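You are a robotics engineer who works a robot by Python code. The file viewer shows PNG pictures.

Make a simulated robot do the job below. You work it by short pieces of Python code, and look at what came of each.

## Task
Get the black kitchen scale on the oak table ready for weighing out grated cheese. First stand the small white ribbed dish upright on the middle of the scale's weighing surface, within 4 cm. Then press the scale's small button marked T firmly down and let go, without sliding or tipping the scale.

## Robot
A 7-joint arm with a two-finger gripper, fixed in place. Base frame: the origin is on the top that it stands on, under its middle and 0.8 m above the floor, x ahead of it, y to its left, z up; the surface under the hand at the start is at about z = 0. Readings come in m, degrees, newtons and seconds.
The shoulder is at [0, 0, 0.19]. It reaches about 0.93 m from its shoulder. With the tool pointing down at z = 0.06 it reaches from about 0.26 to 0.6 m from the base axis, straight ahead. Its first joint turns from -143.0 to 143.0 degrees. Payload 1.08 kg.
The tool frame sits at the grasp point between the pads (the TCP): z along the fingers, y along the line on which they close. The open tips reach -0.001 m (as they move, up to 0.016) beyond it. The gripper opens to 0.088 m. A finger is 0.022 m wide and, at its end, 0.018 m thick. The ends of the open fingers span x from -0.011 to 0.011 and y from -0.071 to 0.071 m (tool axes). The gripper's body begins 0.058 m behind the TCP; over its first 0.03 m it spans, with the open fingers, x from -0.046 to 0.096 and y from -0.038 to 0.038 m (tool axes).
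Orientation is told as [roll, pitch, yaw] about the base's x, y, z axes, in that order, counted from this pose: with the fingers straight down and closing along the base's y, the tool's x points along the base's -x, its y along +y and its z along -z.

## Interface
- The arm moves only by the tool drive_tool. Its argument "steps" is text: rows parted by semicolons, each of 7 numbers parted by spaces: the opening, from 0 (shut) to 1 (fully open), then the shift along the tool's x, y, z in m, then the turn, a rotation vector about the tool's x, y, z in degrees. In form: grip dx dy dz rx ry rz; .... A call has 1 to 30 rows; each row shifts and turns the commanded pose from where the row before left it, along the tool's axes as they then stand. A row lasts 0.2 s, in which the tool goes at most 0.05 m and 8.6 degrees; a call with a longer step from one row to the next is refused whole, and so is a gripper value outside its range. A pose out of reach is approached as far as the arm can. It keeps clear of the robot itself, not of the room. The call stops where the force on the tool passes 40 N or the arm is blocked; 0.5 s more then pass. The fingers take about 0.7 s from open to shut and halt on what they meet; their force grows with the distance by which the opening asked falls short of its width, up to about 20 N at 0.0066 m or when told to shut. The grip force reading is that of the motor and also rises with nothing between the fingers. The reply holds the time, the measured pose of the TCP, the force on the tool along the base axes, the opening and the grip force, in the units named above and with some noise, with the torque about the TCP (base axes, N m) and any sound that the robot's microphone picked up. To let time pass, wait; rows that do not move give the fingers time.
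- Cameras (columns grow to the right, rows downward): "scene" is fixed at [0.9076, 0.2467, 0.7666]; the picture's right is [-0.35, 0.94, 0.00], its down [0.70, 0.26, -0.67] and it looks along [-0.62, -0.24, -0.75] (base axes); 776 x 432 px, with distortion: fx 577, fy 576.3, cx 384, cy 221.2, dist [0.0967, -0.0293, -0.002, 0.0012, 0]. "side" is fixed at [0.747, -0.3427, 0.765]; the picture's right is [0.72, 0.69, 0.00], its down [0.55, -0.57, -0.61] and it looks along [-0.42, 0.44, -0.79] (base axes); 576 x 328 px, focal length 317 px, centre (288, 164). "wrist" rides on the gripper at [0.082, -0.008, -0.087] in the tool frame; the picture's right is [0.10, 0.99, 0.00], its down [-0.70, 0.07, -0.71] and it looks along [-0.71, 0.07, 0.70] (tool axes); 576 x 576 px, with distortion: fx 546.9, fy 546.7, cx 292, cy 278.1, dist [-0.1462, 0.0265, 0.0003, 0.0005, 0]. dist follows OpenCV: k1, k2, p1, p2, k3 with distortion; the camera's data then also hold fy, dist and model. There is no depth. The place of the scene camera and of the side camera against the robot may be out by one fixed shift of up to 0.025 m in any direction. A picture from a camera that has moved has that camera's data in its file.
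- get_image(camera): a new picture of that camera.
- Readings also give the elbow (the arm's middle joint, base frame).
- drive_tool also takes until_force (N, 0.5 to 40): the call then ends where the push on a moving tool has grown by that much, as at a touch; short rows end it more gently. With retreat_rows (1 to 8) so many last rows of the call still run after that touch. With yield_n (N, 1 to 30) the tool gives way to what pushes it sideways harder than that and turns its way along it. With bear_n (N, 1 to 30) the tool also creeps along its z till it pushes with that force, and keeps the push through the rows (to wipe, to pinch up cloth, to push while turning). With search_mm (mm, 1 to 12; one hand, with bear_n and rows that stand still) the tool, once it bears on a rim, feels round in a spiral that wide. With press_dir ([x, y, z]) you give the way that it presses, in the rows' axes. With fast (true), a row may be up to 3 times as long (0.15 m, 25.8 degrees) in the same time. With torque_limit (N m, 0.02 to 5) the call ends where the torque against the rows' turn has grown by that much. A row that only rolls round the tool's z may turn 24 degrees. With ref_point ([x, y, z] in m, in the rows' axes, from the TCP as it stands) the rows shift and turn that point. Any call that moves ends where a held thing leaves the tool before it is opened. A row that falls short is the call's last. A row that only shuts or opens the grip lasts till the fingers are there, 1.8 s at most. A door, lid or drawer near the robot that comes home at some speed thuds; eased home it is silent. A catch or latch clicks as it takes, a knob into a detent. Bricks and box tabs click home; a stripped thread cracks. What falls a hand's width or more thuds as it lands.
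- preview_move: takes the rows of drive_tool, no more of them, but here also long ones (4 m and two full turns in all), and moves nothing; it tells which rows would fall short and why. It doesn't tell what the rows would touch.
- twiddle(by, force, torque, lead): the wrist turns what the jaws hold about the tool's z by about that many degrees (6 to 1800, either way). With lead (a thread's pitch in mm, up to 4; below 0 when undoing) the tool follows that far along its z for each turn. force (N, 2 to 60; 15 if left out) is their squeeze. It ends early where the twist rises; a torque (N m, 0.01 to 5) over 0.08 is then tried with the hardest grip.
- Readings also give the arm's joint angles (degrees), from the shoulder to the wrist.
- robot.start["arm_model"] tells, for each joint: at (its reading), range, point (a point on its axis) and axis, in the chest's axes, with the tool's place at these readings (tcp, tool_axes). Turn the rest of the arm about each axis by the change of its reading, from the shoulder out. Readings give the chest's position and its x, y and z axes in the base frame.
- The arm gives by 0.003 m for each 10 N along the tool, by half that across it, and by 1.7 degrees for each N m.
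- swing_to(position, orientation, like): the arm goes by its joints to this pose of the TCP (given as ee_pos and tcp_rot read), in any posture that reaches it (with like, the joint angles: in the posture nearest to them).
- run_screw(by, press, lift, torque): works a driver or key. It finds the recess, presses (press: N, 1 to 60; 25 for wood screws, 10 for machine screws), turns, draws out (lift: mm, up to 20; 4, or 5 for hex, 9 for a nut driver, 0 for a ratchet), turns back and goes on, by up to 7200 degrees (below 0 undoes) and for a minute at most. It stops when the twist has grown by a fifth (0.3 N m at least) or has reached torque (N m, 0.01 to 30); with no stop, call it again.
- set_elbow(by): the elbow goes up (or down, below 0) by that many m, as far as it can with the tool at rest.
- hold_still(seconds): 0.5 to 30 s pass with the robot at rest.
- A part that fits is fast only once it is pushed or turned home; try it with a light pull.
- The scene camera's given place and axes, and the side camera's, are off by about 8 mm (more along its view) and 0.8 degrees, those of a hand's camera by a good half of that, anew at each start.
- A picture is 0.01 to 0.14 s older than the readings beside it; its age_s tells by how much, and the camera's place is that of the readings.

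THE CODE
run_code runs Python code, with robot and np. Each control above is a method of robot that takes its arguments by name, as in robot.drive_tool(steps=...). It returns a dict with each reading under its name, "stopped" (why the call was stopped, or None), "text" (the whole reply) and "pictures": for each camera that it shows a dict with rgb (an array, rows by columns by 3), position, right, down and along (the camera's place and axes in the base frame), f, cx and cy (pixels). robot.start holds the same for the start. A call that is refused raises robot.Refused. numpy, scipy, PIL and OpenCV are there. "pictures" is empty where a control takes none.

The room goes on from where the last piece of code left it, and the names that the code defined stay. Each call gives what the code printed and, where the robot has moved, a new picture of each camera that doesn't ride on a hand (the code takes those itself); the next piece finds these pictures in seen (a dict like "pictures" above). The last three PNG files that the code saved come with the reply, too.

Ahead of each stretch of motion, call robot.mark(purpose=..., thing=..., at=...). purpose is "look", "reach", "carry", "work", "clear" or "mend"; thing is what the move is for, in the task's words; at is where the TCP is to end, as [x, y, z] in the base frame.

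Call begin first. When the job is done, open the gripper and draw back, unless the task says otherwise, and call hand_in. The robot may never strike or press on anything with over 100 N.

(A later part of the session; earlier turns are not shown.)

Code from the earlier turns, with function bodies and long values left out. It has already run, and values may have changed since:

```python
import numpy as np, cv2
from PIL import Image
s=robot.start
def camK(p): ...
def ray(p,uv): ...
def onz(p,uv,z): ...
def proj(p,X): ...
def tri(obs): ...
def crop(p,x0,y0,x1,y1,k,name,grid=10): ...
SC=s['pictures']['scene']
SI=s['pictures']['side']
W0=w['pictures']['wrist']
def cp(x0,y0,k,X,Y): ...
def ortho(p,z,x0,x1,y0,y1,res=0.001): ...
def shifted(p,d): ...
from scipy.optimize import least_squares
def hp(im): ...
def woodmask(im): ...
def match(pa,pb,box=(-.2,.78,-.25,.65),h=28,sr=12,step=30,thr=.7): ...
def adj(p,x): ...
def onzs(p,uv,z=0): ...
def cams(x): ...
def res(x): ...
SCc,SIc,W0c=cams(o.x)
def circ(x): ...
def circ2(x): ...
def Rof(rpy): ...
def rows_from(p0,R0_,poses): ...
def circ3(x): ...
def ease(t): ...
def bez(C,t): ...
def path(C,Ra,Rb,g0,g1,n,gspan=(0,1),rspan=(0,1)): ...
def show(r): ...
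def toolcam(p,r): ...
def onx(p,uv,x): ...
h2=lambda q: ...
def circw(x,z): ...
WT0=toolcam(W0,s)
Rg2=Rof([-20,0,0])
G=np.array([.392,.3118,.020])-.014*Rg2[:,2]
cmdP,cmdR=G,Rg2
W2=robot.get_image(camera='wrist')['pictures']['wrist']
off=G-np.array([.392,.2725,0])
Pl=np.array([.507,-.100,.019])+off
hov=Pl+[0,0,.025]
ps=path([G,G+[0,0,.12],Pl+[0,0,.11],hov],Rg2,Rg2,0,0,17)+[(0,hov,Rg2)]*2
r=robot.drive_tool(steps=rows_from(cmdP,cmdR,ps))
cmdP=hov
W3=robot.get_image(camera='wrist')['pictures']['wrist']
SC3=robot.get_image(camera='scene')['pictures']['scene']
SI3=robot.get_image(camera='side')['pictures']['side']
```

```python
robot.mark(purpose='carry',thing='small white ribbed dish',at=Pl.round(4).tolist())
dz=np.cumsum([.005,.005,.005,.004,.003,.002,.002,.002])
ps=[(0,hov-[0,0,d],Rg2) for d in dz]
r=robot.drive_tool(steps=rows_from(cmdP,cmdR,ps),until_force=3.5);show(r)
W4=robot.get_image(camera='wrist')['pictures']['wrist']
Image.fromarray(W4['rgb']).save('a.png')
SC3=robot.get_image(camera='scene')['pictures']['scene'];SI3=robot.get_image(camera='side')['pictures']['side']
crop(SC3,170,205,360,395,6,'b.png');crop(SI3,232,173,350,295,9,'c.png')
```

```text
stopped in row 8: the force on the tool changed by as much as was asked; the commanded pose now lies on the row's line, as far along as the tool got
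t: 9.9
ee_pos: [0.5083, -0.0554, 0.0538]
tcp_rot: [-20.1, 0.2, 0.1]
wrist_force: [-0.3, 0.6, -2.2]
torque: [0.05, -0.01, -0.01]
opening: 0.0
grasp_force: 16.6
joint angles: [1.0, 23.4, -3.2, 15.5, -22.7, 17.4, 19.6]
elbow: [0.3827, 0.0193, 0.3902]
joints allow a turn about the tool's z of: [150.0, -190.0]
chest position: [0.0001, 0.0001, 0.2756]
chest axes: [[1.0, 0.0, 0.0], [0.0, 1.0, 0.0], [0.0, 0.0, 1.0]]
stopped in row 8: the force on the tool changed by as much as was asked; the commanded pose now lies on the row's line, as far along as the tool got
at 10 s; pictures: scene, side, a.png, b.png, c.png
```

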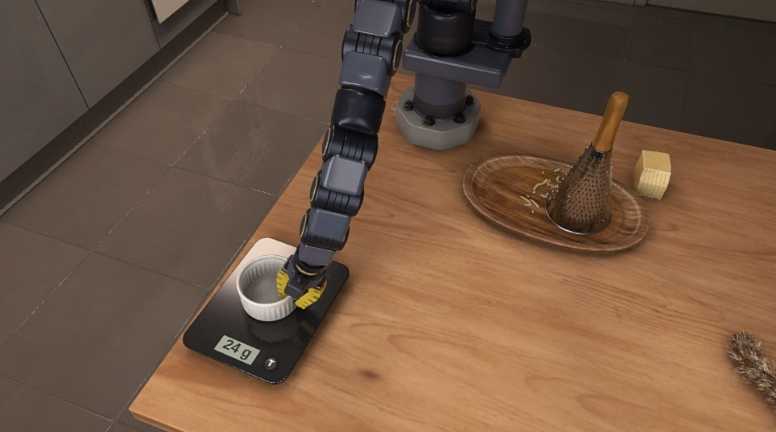

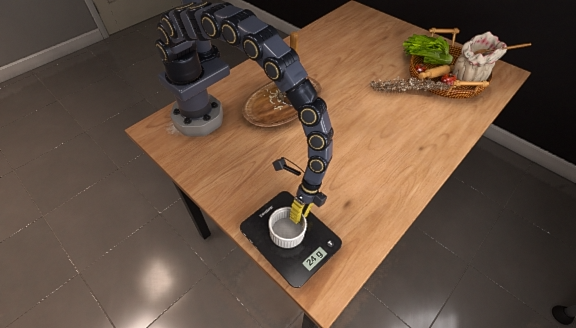

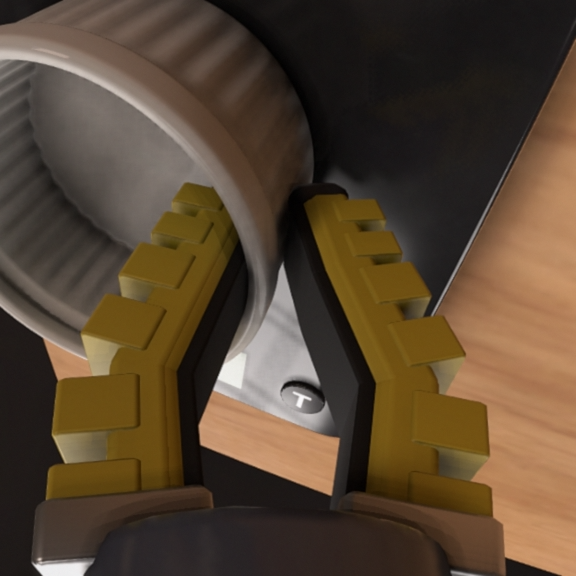

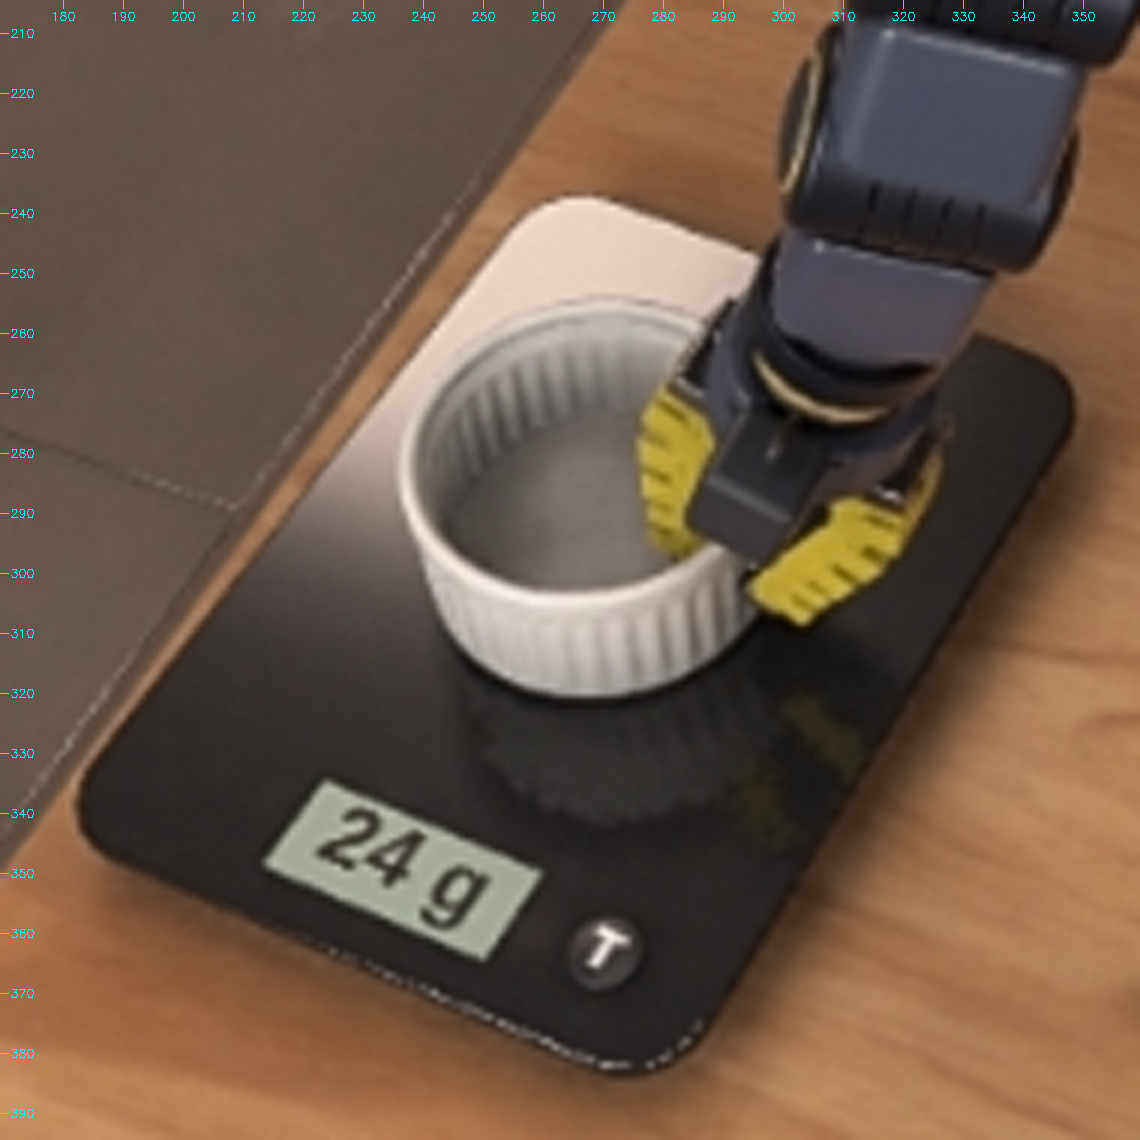

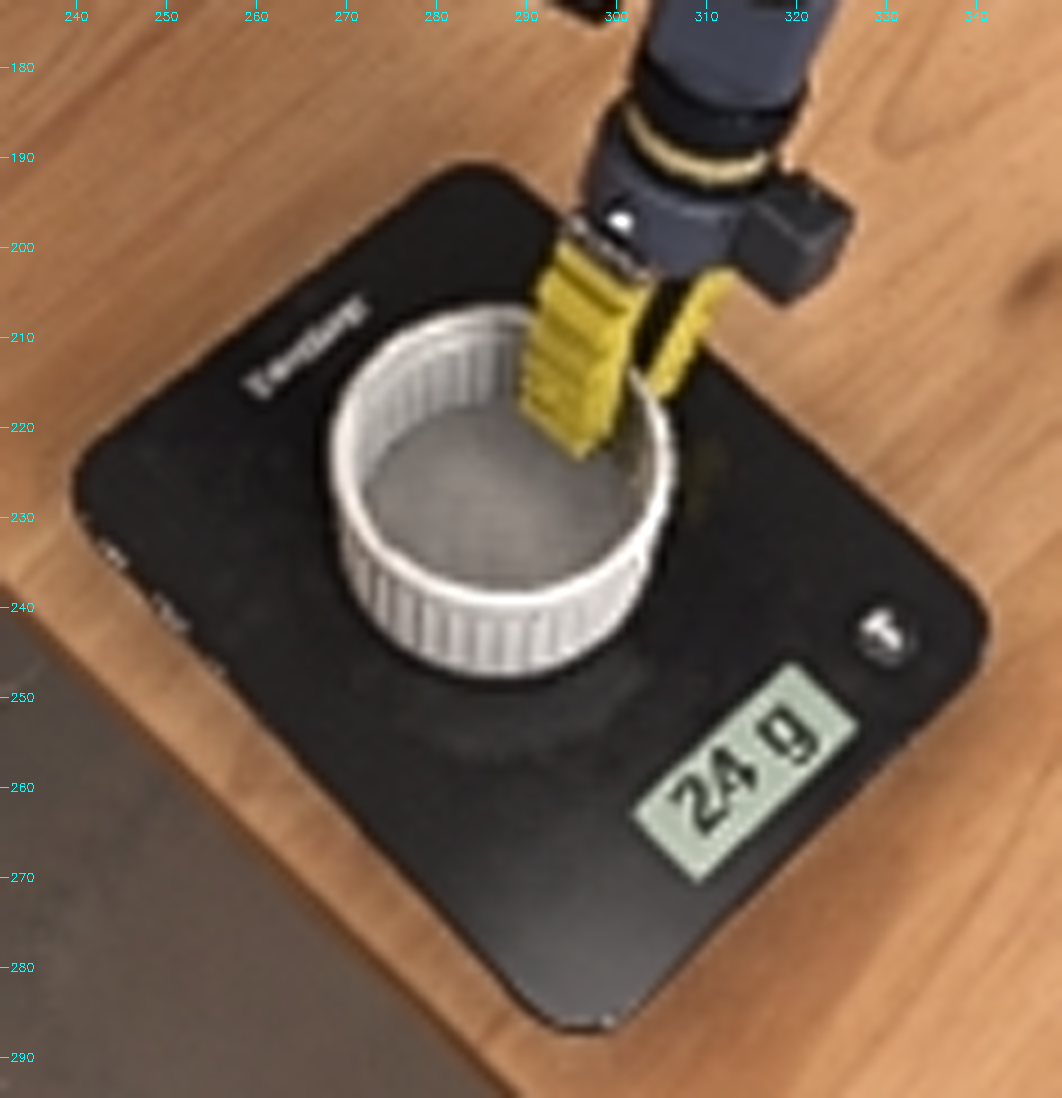

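```python
print('T by wrist',onz(W4,(302,399),.0215), 'cam',W4['position'],toolcam(W4,r)['position'])
cur=np.array([hov[0],hov[1],.0538])
up=cur+[.004,.004,.052]
robot.mark(purpose='clear',thing='small white ribbed dish',at=up.round(4).tolist())
c1=cur-[0,0,.0012]
ps=[(0,c1,Rg2),(.30,c1,Rg2)]+path([c1,c1+[0,.001,.03],up],Rg2,Rof([-15,-2,0]),.30,.30,4)
r=robot.drive_tool(steps=rows_from(cur,Rg2,ps));show(r)
cmdP,cmdR=up,Rof([-15,-2,0])
W5=robot.get_image(camera='wrist')['pictures']['wrist']
Image.fromarray(W5['rgb']).resize((1152,1152),Image.LANCZOS).save('a.png')
SC5=robot.get_image(camera='scene')['pictures']['scene'];SI5=robot.get_image(camera='side')['pictures']['side']
crop(SC5,170,205,360,395,6,'b.png');crop(SI5,232,173,350,295,9,'c.png')
```

```text
T by wrist [ 0.6074 -0.0522  0.0215] cam [ 0.4257 -0.0342  0.1388] [ 0.0829 -0.0091 -0.0869]
None
t: 11.8
ee_pos: [0.5142, -0.0507, 0.1045]
tcp_rot: [-15.0, -1.8, 0.2]
wrist_force: [-0.2, -0.2, 0.3]
torque: [-0.01, 0.01, 0.0]
opening: 0.0275
grasp_force: 3.9
joint angles: [-0.7, 20.7, -0.5, 16.2, -18.4, 17.7, 12.9]
elbow: [0.3694, 0.0112, 0.4374]
joints allow a turn about the tool's z of: [160.0, -180.0]
chest position: [0.0001, 0.0001, 0.2756]
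chest axes: [[1.0, 0.0, 0.0], [0.0, 1.0, 0.0], [0.0, 0.0, 1.0]]
at 12 s; pictures: scene, side, a.png, b.png, c.png
```

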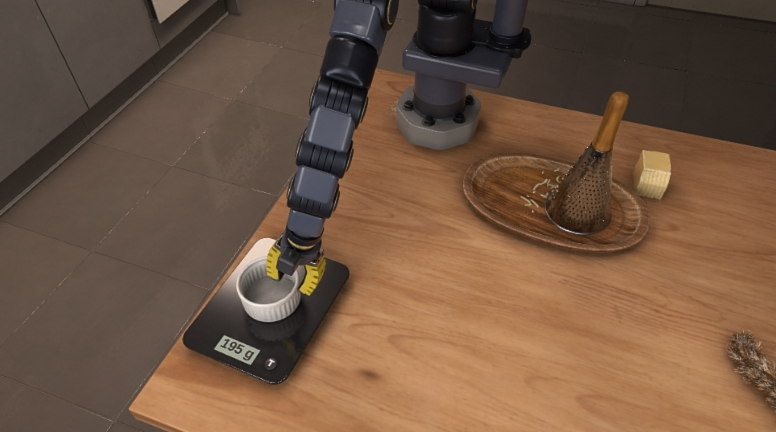

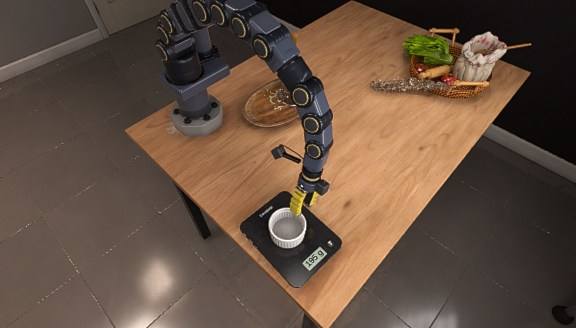

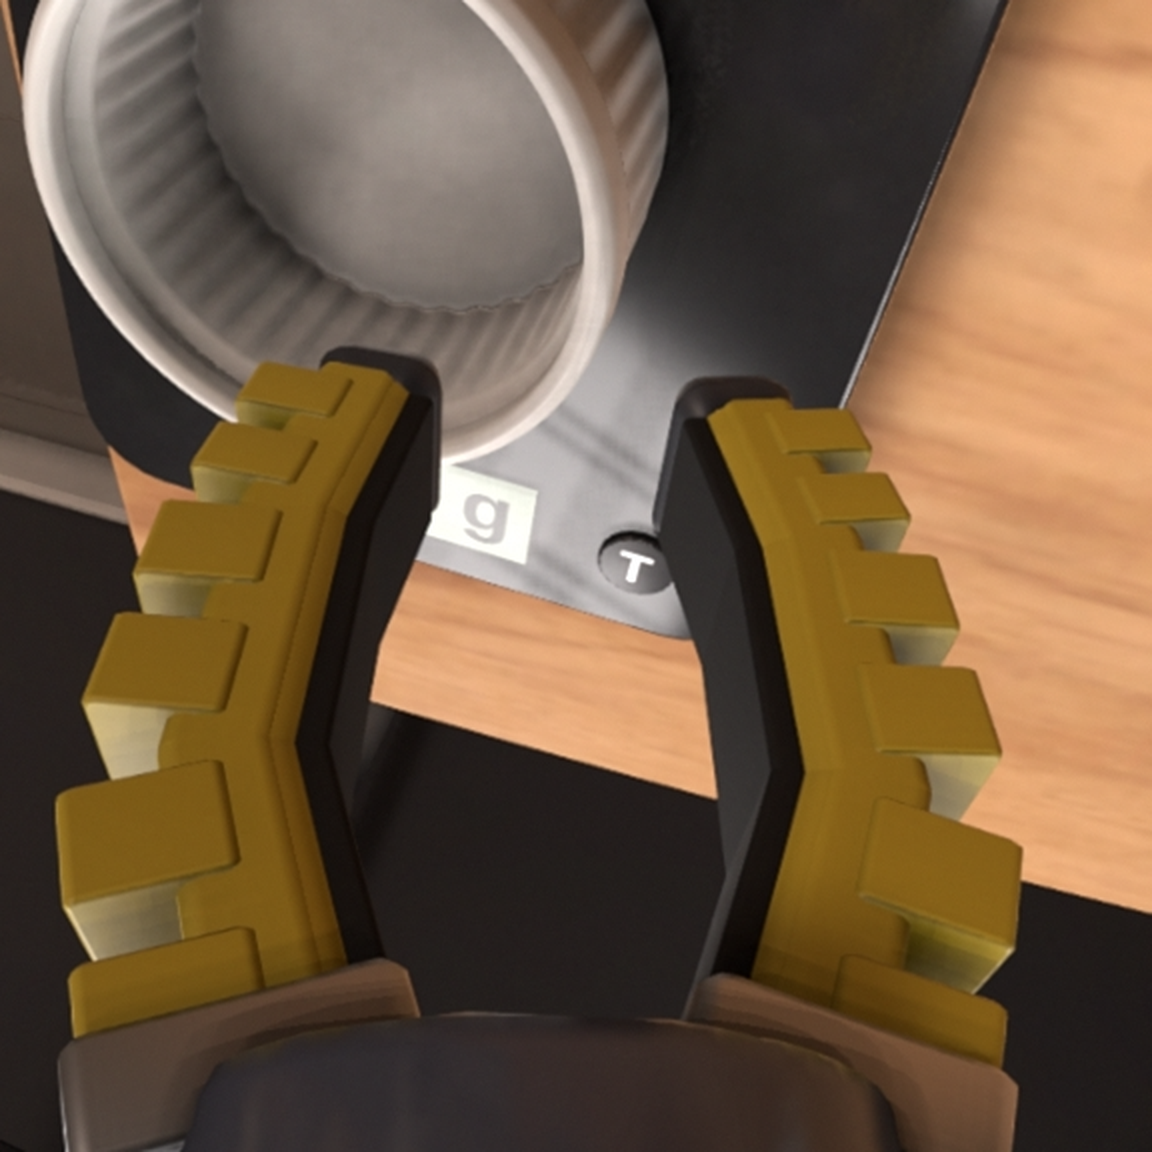

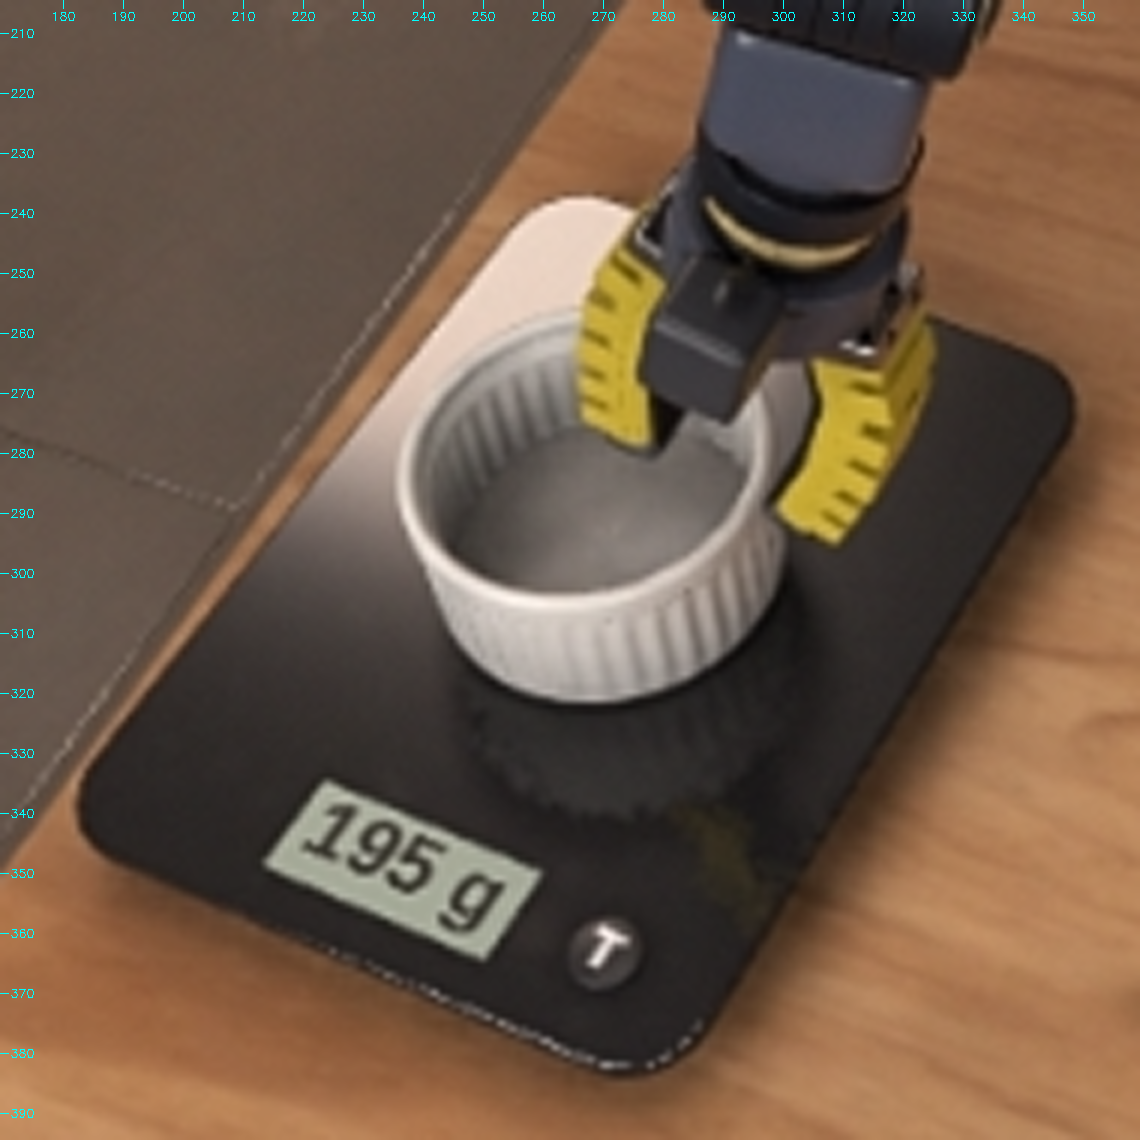

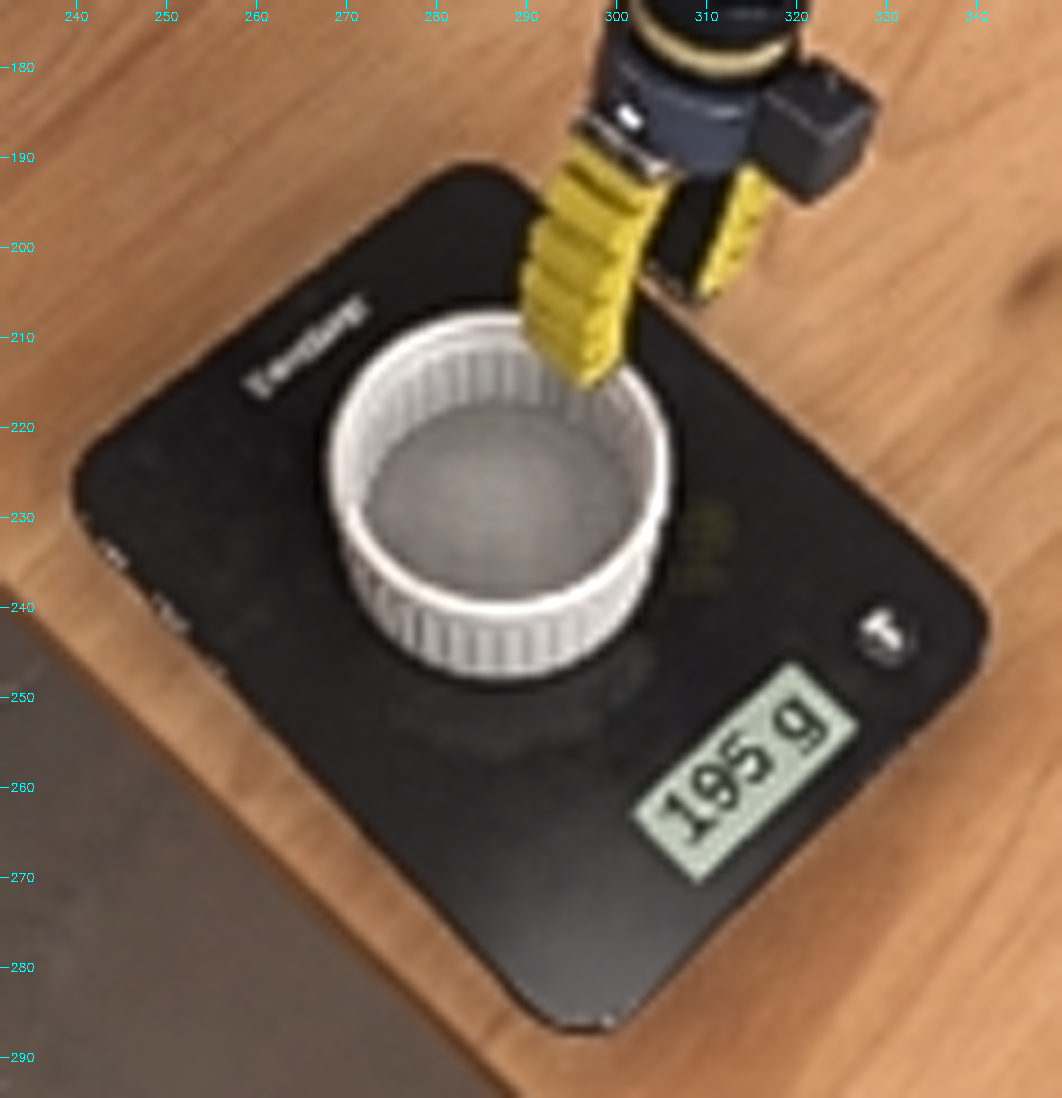

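```python
a=[cp(170,205,6,*q) for q in [(397,478),(420,400),(490,338),(560,312),(773,450),(745,520),(670,578),(550,607),(460,585),(413,535)]]
b=[cp(232,173,9,*q) for q in [(329,465),(355,385),(420,328),(500,311),(640,380),(670,465),(640,555),(575,603),(500,617),(420,598),(355,545)]]
def cf(x): return np.concatenate([np.hypot(*(onzs(c,U,x[2])[:,:2]-x[:2]).T)-x[3] for c,U in((SCc,a),(SIc,b))])
q=least_squares(cf,[.5,-.1,.065,.045]);print('dish rim',q.x,np.std(q.fun),'offset from scale middle',q.x[:2]-[.5167,-.101])
crop(W4,270,370,335,430,14,'a.png',5);crop(W5,285,250,350,310,14,'b.png',5)
print(tri([(W4,(302,399)),(W5,h2((635,566)))]),onz(W5,h2((635,566)),.0215))
WT5=toolcam(W5,r);print(WT5['position'])
WTn=dict(WT5);WTn['position']=np.array([.082,-.008,-.087])
for qq in [(440,395),(425,362),(322,360),(345,347),(680,395),(700,378),(788,395),(770,379),(855,410),(268,364),(330,745),(770,770)]: print(qq,onx(WTn,h2(qq),.010))
```

```text
dish rim [ 0.5076 -0.1006  0.0644  0.0449] 0.0004540977466522424 offset from scale middle [-0.0091  0.0004]
(array([ 0.6082, -0.0528,  0.021 ]), [np.float64(0.0005351164601752003), np.float64(0.0005351164601752359)]) [ 0.6075 -0.0533  0.0215]
[ 0.083  -0.009  -0.0871]
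(440, 395) [ 0.01   -0.0166  0.0074]
(425, 362) [ 0.01   -0.0188  0.0132]
(322, 360) [ 0.01   -0.0301  0.0121]
(345, 347) [ 0.01   -0.028   0.0149]
(680, 395) [0.01   0.0097 0.0109]
(700, 378) [0.01   0.0122 0.0145]
(788, 395) [0.01   0.0222 0.0127]
(770, 379) [0.01   0.0205 0.0155]
(855, 410) [0.01   0.0298 0.0111]
(268, 364) [ 0.01   -0.0358  0.0107]
(330, 745) [ 0.01   -0.0209 -0.0382]
(770, 770) [ 0.01    0.0141 -0.038 ]
at 12 s; pictures: a.png, b.png
```

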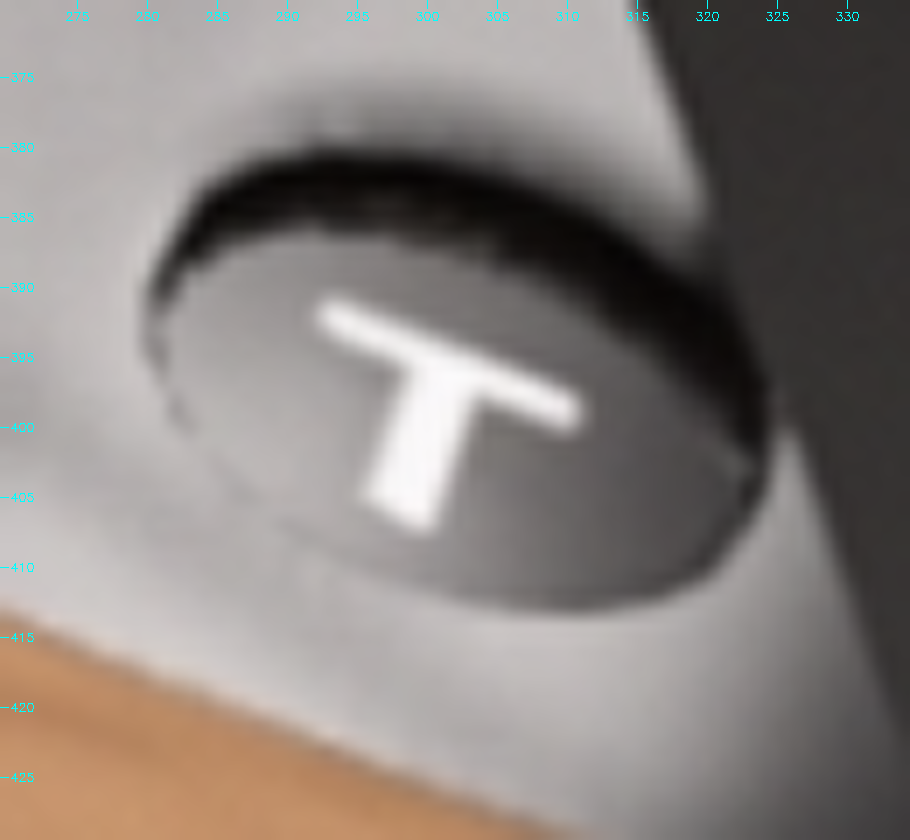

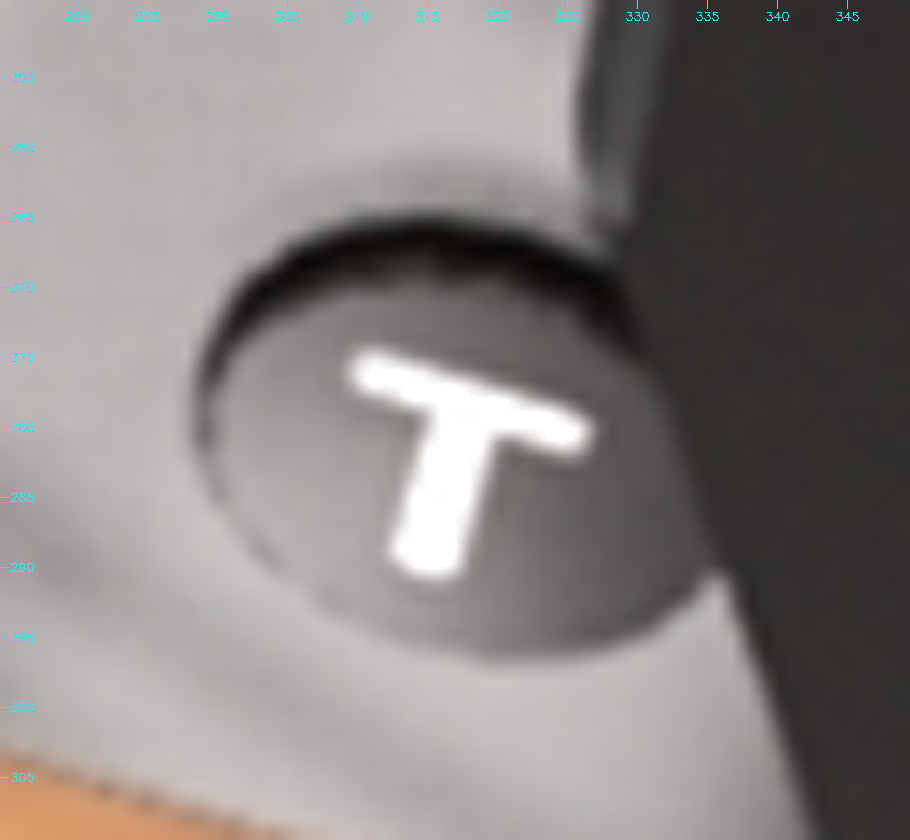

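```python
Bt=np.array([.606,-.0498,.0218]);Rp=Rof([-9,-7,0]);ct=np.array([.005,.011,.017])
Pp=Bt-Rp@ct;H=Pp+[0,0,.016];print(Pp,H)
ps=path([cmdP,[.59,-.055,.112],H+[0,0,.03],H],cmdR,Rp,.30,0,7,gspan=(0,.7),rspan=(0,.8))
pv=robot.preview_move(steps=rows_from(cmdP,cmdR,ps+[(0,Pp-[0,0,.012],Rp)]))['text'];print(pv)
# clearance of the fingertips from the dish
for g,p,Q in ps:
    tips=np.array([p+Q@np.array([x,y,.017]) for x in(-.011,.011) for y in(-.018-g*.05,0,.018+g*.05)])
    print(p,'low',tips[:,2].min().round(3),'radial gap',(np.hypot(tips[:,0]-.5076,tips[:,1]+.1006).min()-.045).round(3))
if 'every row' in pv:
    robot.mark(purpose='reach',thing='button marked T',at=H.round(4).tolist())
    r=robot.drive_tool(steps=rows_from(cmdP,cmdR,ps));show(r)
    cmdP,cmdR=H,Rp
    W6=robot.get_image(camera='wrist')['pictures']['wrist']
    Image.fromarray(W6['rgb']).resize((1152,1152),Image.LANCZOS).save('a.png')
    SC6=robot.get_image(camera='scene')['pictures']['scene'];SI6=robot.get_image(camera='side')['pictures']['side']
    crop(SC6,210,295,320,395,10,'b.png');crop(SI6,295,195,370,275,12,'c.png')
```

```text
[ 0.6087 -0.058   0.0408] [ 0.6087 -0.058   0.0568]
every row is in reach
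[ 0.5179 -0.0522  0.1063] low 0.082 radial gap -0.03
[ 0.5358 -0.053   0.1067] low 0.083 radial gap -0.02
[ 0.5602 -0.0542  0.1049] low 0.083 radial gap 0.002
[ 0.5855 -0.0558  0.0971] low 0.076 radial gap 0.027
[ 0.6032 -0.0573  0.0807] low 0.06 radial gap 0.044
[ 0.6083 -0.058   0.0637] low 0.043 radial gap 0.049
[ 0.6087 -0.058   0.0568] low 0.036 radial gap 0.05
None
t: 13.6
ee_pos: [0.6118, -0.0568, 0.0566]
tcp_rot: [-9.2, -7.0, 0.0]
wrist_force: [1.5, -0.3, -0.7]
torque: [0.01, -0.01, -0.02]
opening: 0.0001
grasp_force: 11.2
joint angles: [-1.1, 29.8, 2.1, 3.6, -9.5, 23.0, 0.4]
elbow: [0.4112, -0.0097, 0.3371]
joints allow a turn about the tool's z of: [180.0, -180.0]
chest position: [0.0001, 0.0001, 0.2756]
chest axes: [[1.0, 0.0, 0.0], [0.0, 1.0, 0.0], [0.0, 0.0, 1.0]]
at 14 s; pictures: scene, side, a.png, b.png, c.png
```

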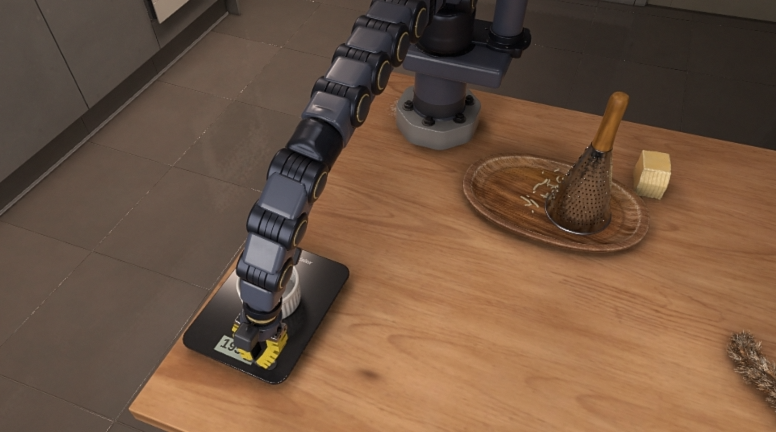

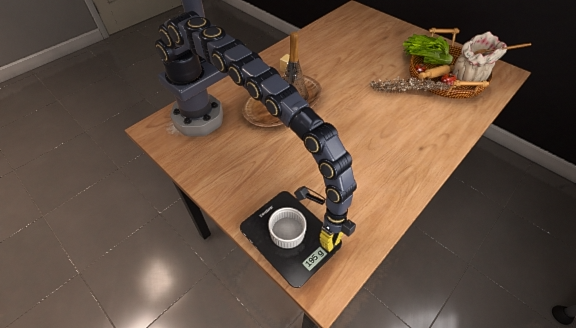

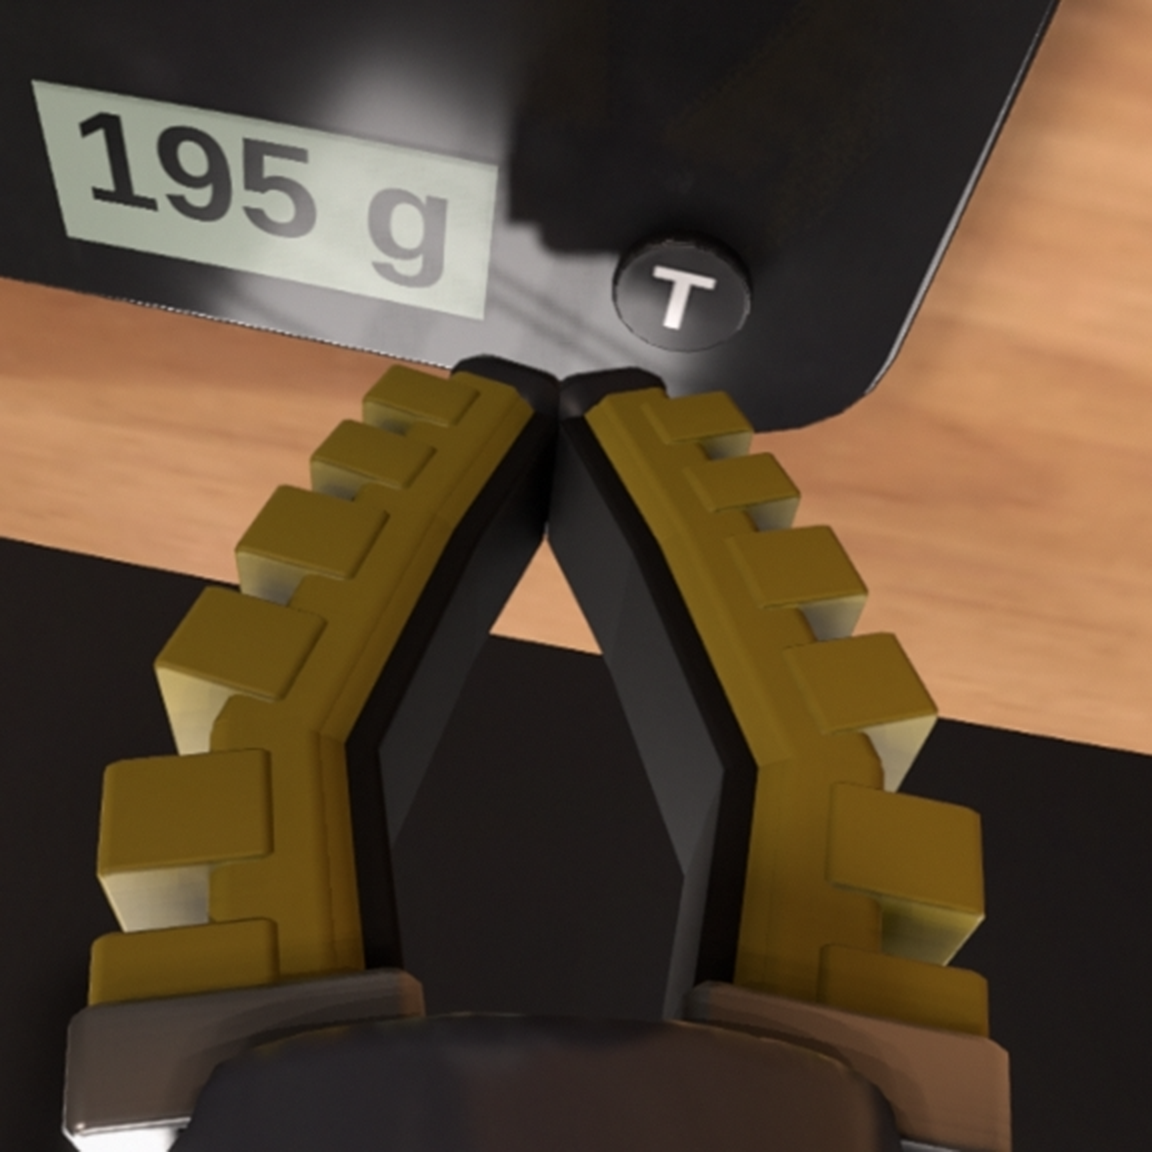

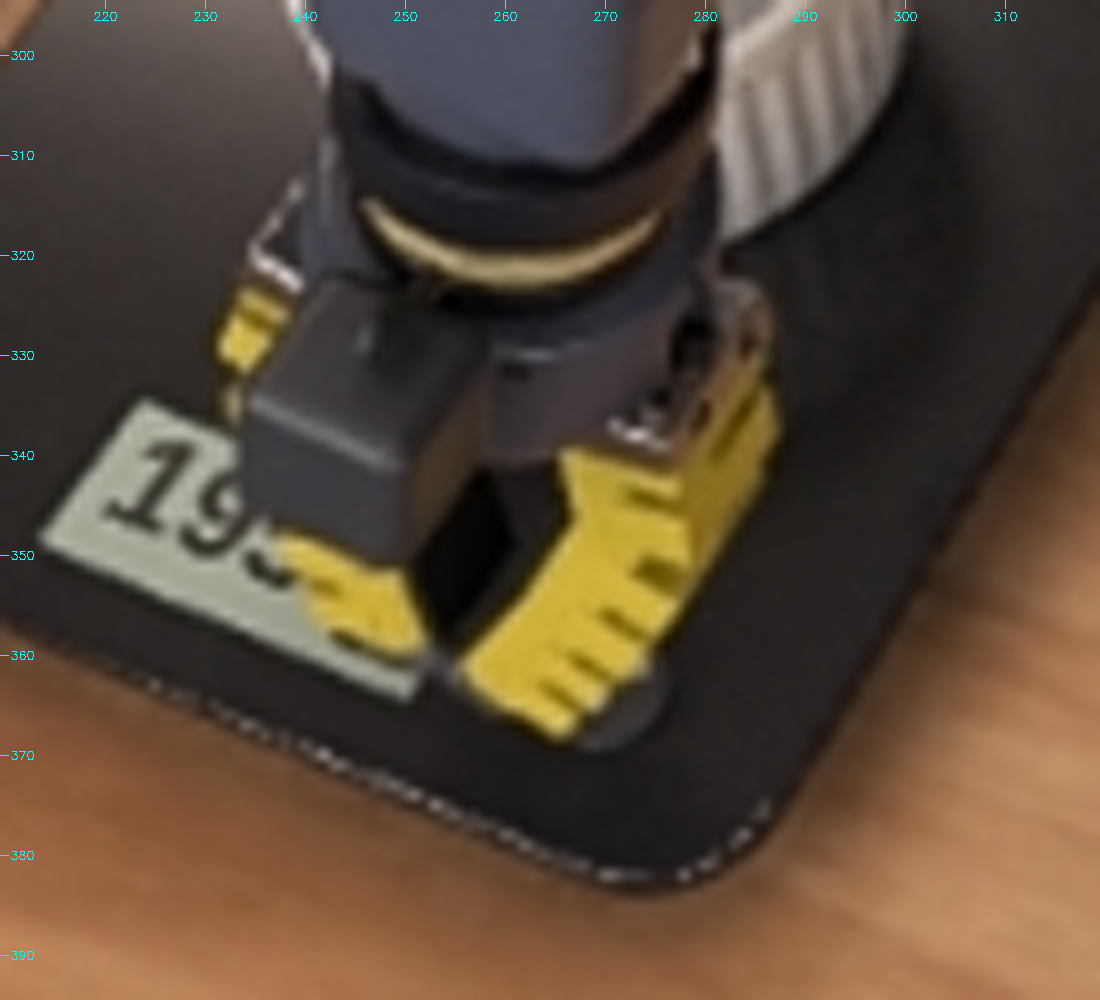

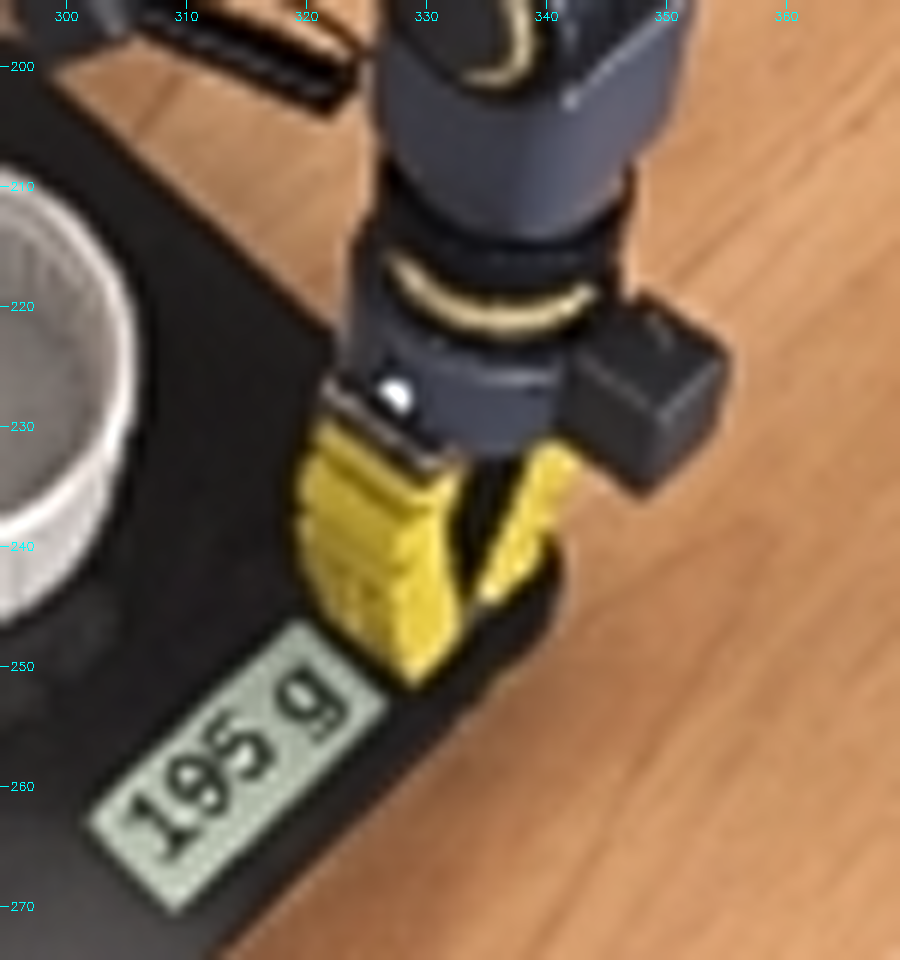

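```python
W7=robot.get_image(camera='wrist')['pictures']['wrist']
print(W6['position'],W7['position'])
Rm=Rof(r['tcp_rot'])
tcp=W7['position']-Rm@np.array([.0823,-.0084,-.0868]);print('tcp now',tcp)
Tb,e=tri([(W4,(302,399.5)),(W5,h2((635,566))),(W6,h2((682,297)))]);print(Tb,e,onz(W6,h2((682,297)),.0215))
for nm,qq in(('seam',(558,385)),('right cap corner',(645,368)),('right cap outer',(664,385)),('right rib',(728,392)),('left cap',(482,356))):
    t=onx(WTn,h2(qq),.010);print(nm,t,tcp+Rm@t)
```

```text
[ 0.5198 -0.0528  0.1342] [ 0.5198 -0.0528  0.1342]
tcp now [ 0.6121 -0.0584  0.0579]
[ 0.6061 -0.0525  0.0227] [np.float64(0.0005078671179531572), np.float64(0.0006848844272876675), np.float64(0.00018091952711222237)] [ 0.6069 -0.0523  0.0215]
seam [ 0.01   -0.0039  0.0109] [ 0.6034 -0.064   0.0466]
right cap corner [0.01   0.0059 0.0155] [ 0.6041 -0.055   0.0405]
right cap outer [0.01   0.008  0.0125] [ 0.6038 -0.0525  0.0431]
right rib [0.01   0.0152 0.0123] [ 0.6039 -0.0453  0.0422]
left cap [ 0.01   -0.0126  0.0152] [ 0.6037 -0.0733  0.0437]
at 14 s; pictures: none, as the robot has not moved
```

```python
robot.mark(purpose='work',thing='button marked T',at=[.6115,-.0575,.036])
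d=np.cumsum([.004,.005,.004,.003]+[.0015]*11)
sh=np.array([-.0005,.0008,0])
ps=[(0,H+sh*min(1,z/.013)-[0,0,z],Rp) for z in d]
last=ps[-1][1]
ps+=[(0,last+[0,0,z],Rp) for z in (0,.004,.012,.022,.028)]
r=robot.drive_tool(steps=rows_from(cmdP,cmdR,ps),until_force=9,retreat_rows=5);show(r)
W8=robot.get_image(camera='wrist')['pictures']['wrist']
Image.fromarray(W8['rgb']).save('a.png')
```

```text
None
t: 17.9
ee_pos: [0.6101, -0.0557, 0.0624]
tcp_rot: [-9.2, -7.1, 0.0]
wrist_force: [-0.3, -0.8, -1.0]
torque: [-0.03, -0.02, 0.0]
opening: 0.0001
grasp_force: 10.1
joint angles: [-1.3, 29.3, 2.0, 4.1, -9.7, 22.9, 0.7]
elbow: [0.4102, -0.0099, 0.3443]
joints allow a turn about the tool's z of: [180.0, -180.0]
a touch in row 12; it went on from row 16
chest position: [0.0001, 0.0001, 0.2756]
chest axes: [[1.0, 0.0, 0.0], [0.0, 1.0, 0.0], [0.0, 0.0, 1.0]]
heard: click
at 18 s; pictures: scene, side, a.png
```

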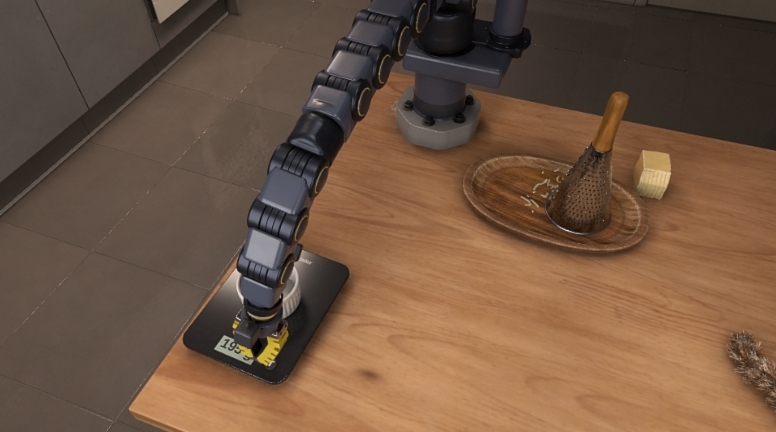

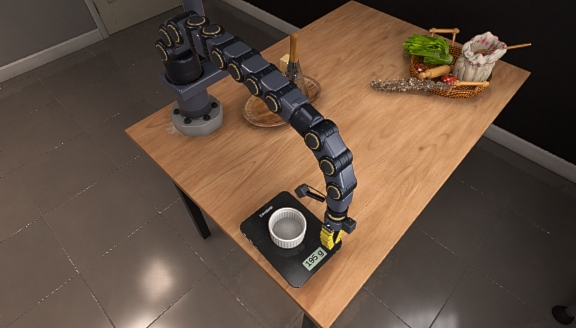

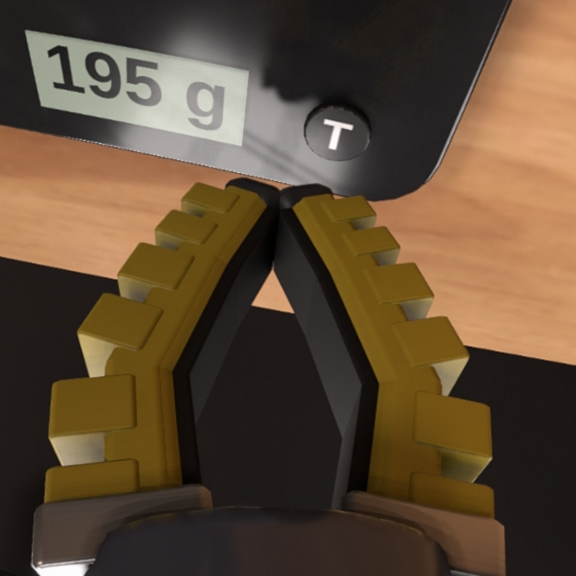

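```python
r2=robot.hold_still(seconds=1.5);show(r2)
W9=robot.get_image(camera='wrist')['pictures']['wrist']
Image.fromarray(W9['rgb']).save('a.png')
print(onz(W8,(338,133),.0215))
```

```text
None
t: 19.4
ee_pos: [0.6098, -0.0558, 0.0622]
tcp_rot: [-9.2, -7.0, 0.0]
wrist_force: [0.6, 0.5, 0.2]
mean force: [-0.01, -0.06, 0.09]
torque: [0.02, 0.01, -0.01]
opening: 0.0001
grasp_force: 10.1
joint angles: [-1.2, 29.3, 2.0, 4.1, -9.7, 22.9, 0.7]
elbow: [0.4102, -0.0099, 0.3443]
chest position: [0.0001, 0.0001, 0.2756]
chest axes: [[1.0, 0.0, 0.0], [0.0, 1.0, 0.0], [0.0, 0.0, 1.0]]
[ 0.605  -0.0516  0.0215]
at 19 s; pictures: scene, side, a.png
```

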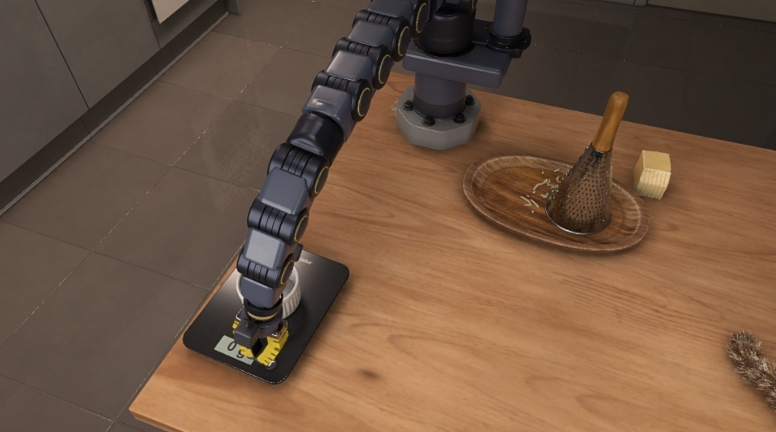

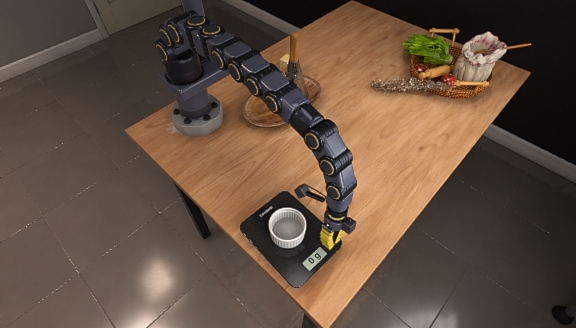

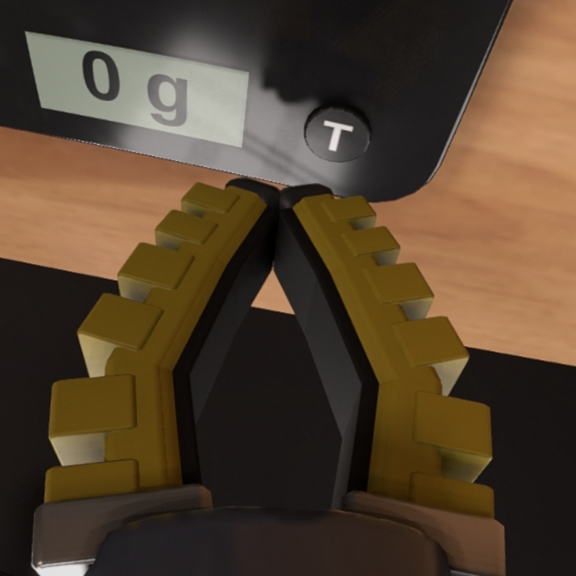

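```python
cur=np.array(r2['ee_pos']);end=np.array([.54,.05,.21])
robot.mark(purpose='clear',thing='black kitchen scale',at=end.tolist())
ps=path([cur,cur+[-.005,.005,.10],end],Rp,Rof([0,0,0]),0,1,9,gspan=(.25,.9))
r=robot.drive_tool(steps=rows_from(cur,Rp,ps));show(r)
SC9=robot.get_image(camera='scene')['pictures']['scene'];SI9=robot.get_image(camera='side')['pictures']['side']
crop(SC9,170,205,360,395,6,'a.png')
Image.fromarray(cv2.resize(np.clip(np.abs(SC9['rgb'].astype(int)-SC['rgb'].astype(int))*3,0,255).astype('u1'),None,fx=1.6,fy=1.6)).save('b.png')
Image.fromarray(cv2.resize(np.clip(np.abs(SI9['rgb'].astype(int)-SI['rgb'].astype(int))*3,0,255).astype('u1'),None,fx=2,fy=2)).save('c.png')
```

```text
None
t: 21.5
ee_pos: [0.5391, 0.0497, 0.2093]
tcp_rot: [-0.3, 0.0, 0.0]
wrist_force: [-0.6, 0.2, -0.6]
torque: [-0.01, 0.01, -0.01]
opening: 0.0867
grasp_force: 0.4
joint angles: [-6.2, 19.9, 0.6, 10.0, -0.8, 26.8, 5.3]
elbow: [0.3603, 0.0347, 0.4868]
joints allow a turn about the tool's z of: [180.0, -180.0]
chest position: [0.0001, 0.0001, 0.2756]
chest axes: [[1.0, 0.0, 0.0], [0.0, 1.0, 0.0], [0.0, 0.0, 1.0]]
at 22 s; pictures: scene, side, a.png, b.png, c.png
```

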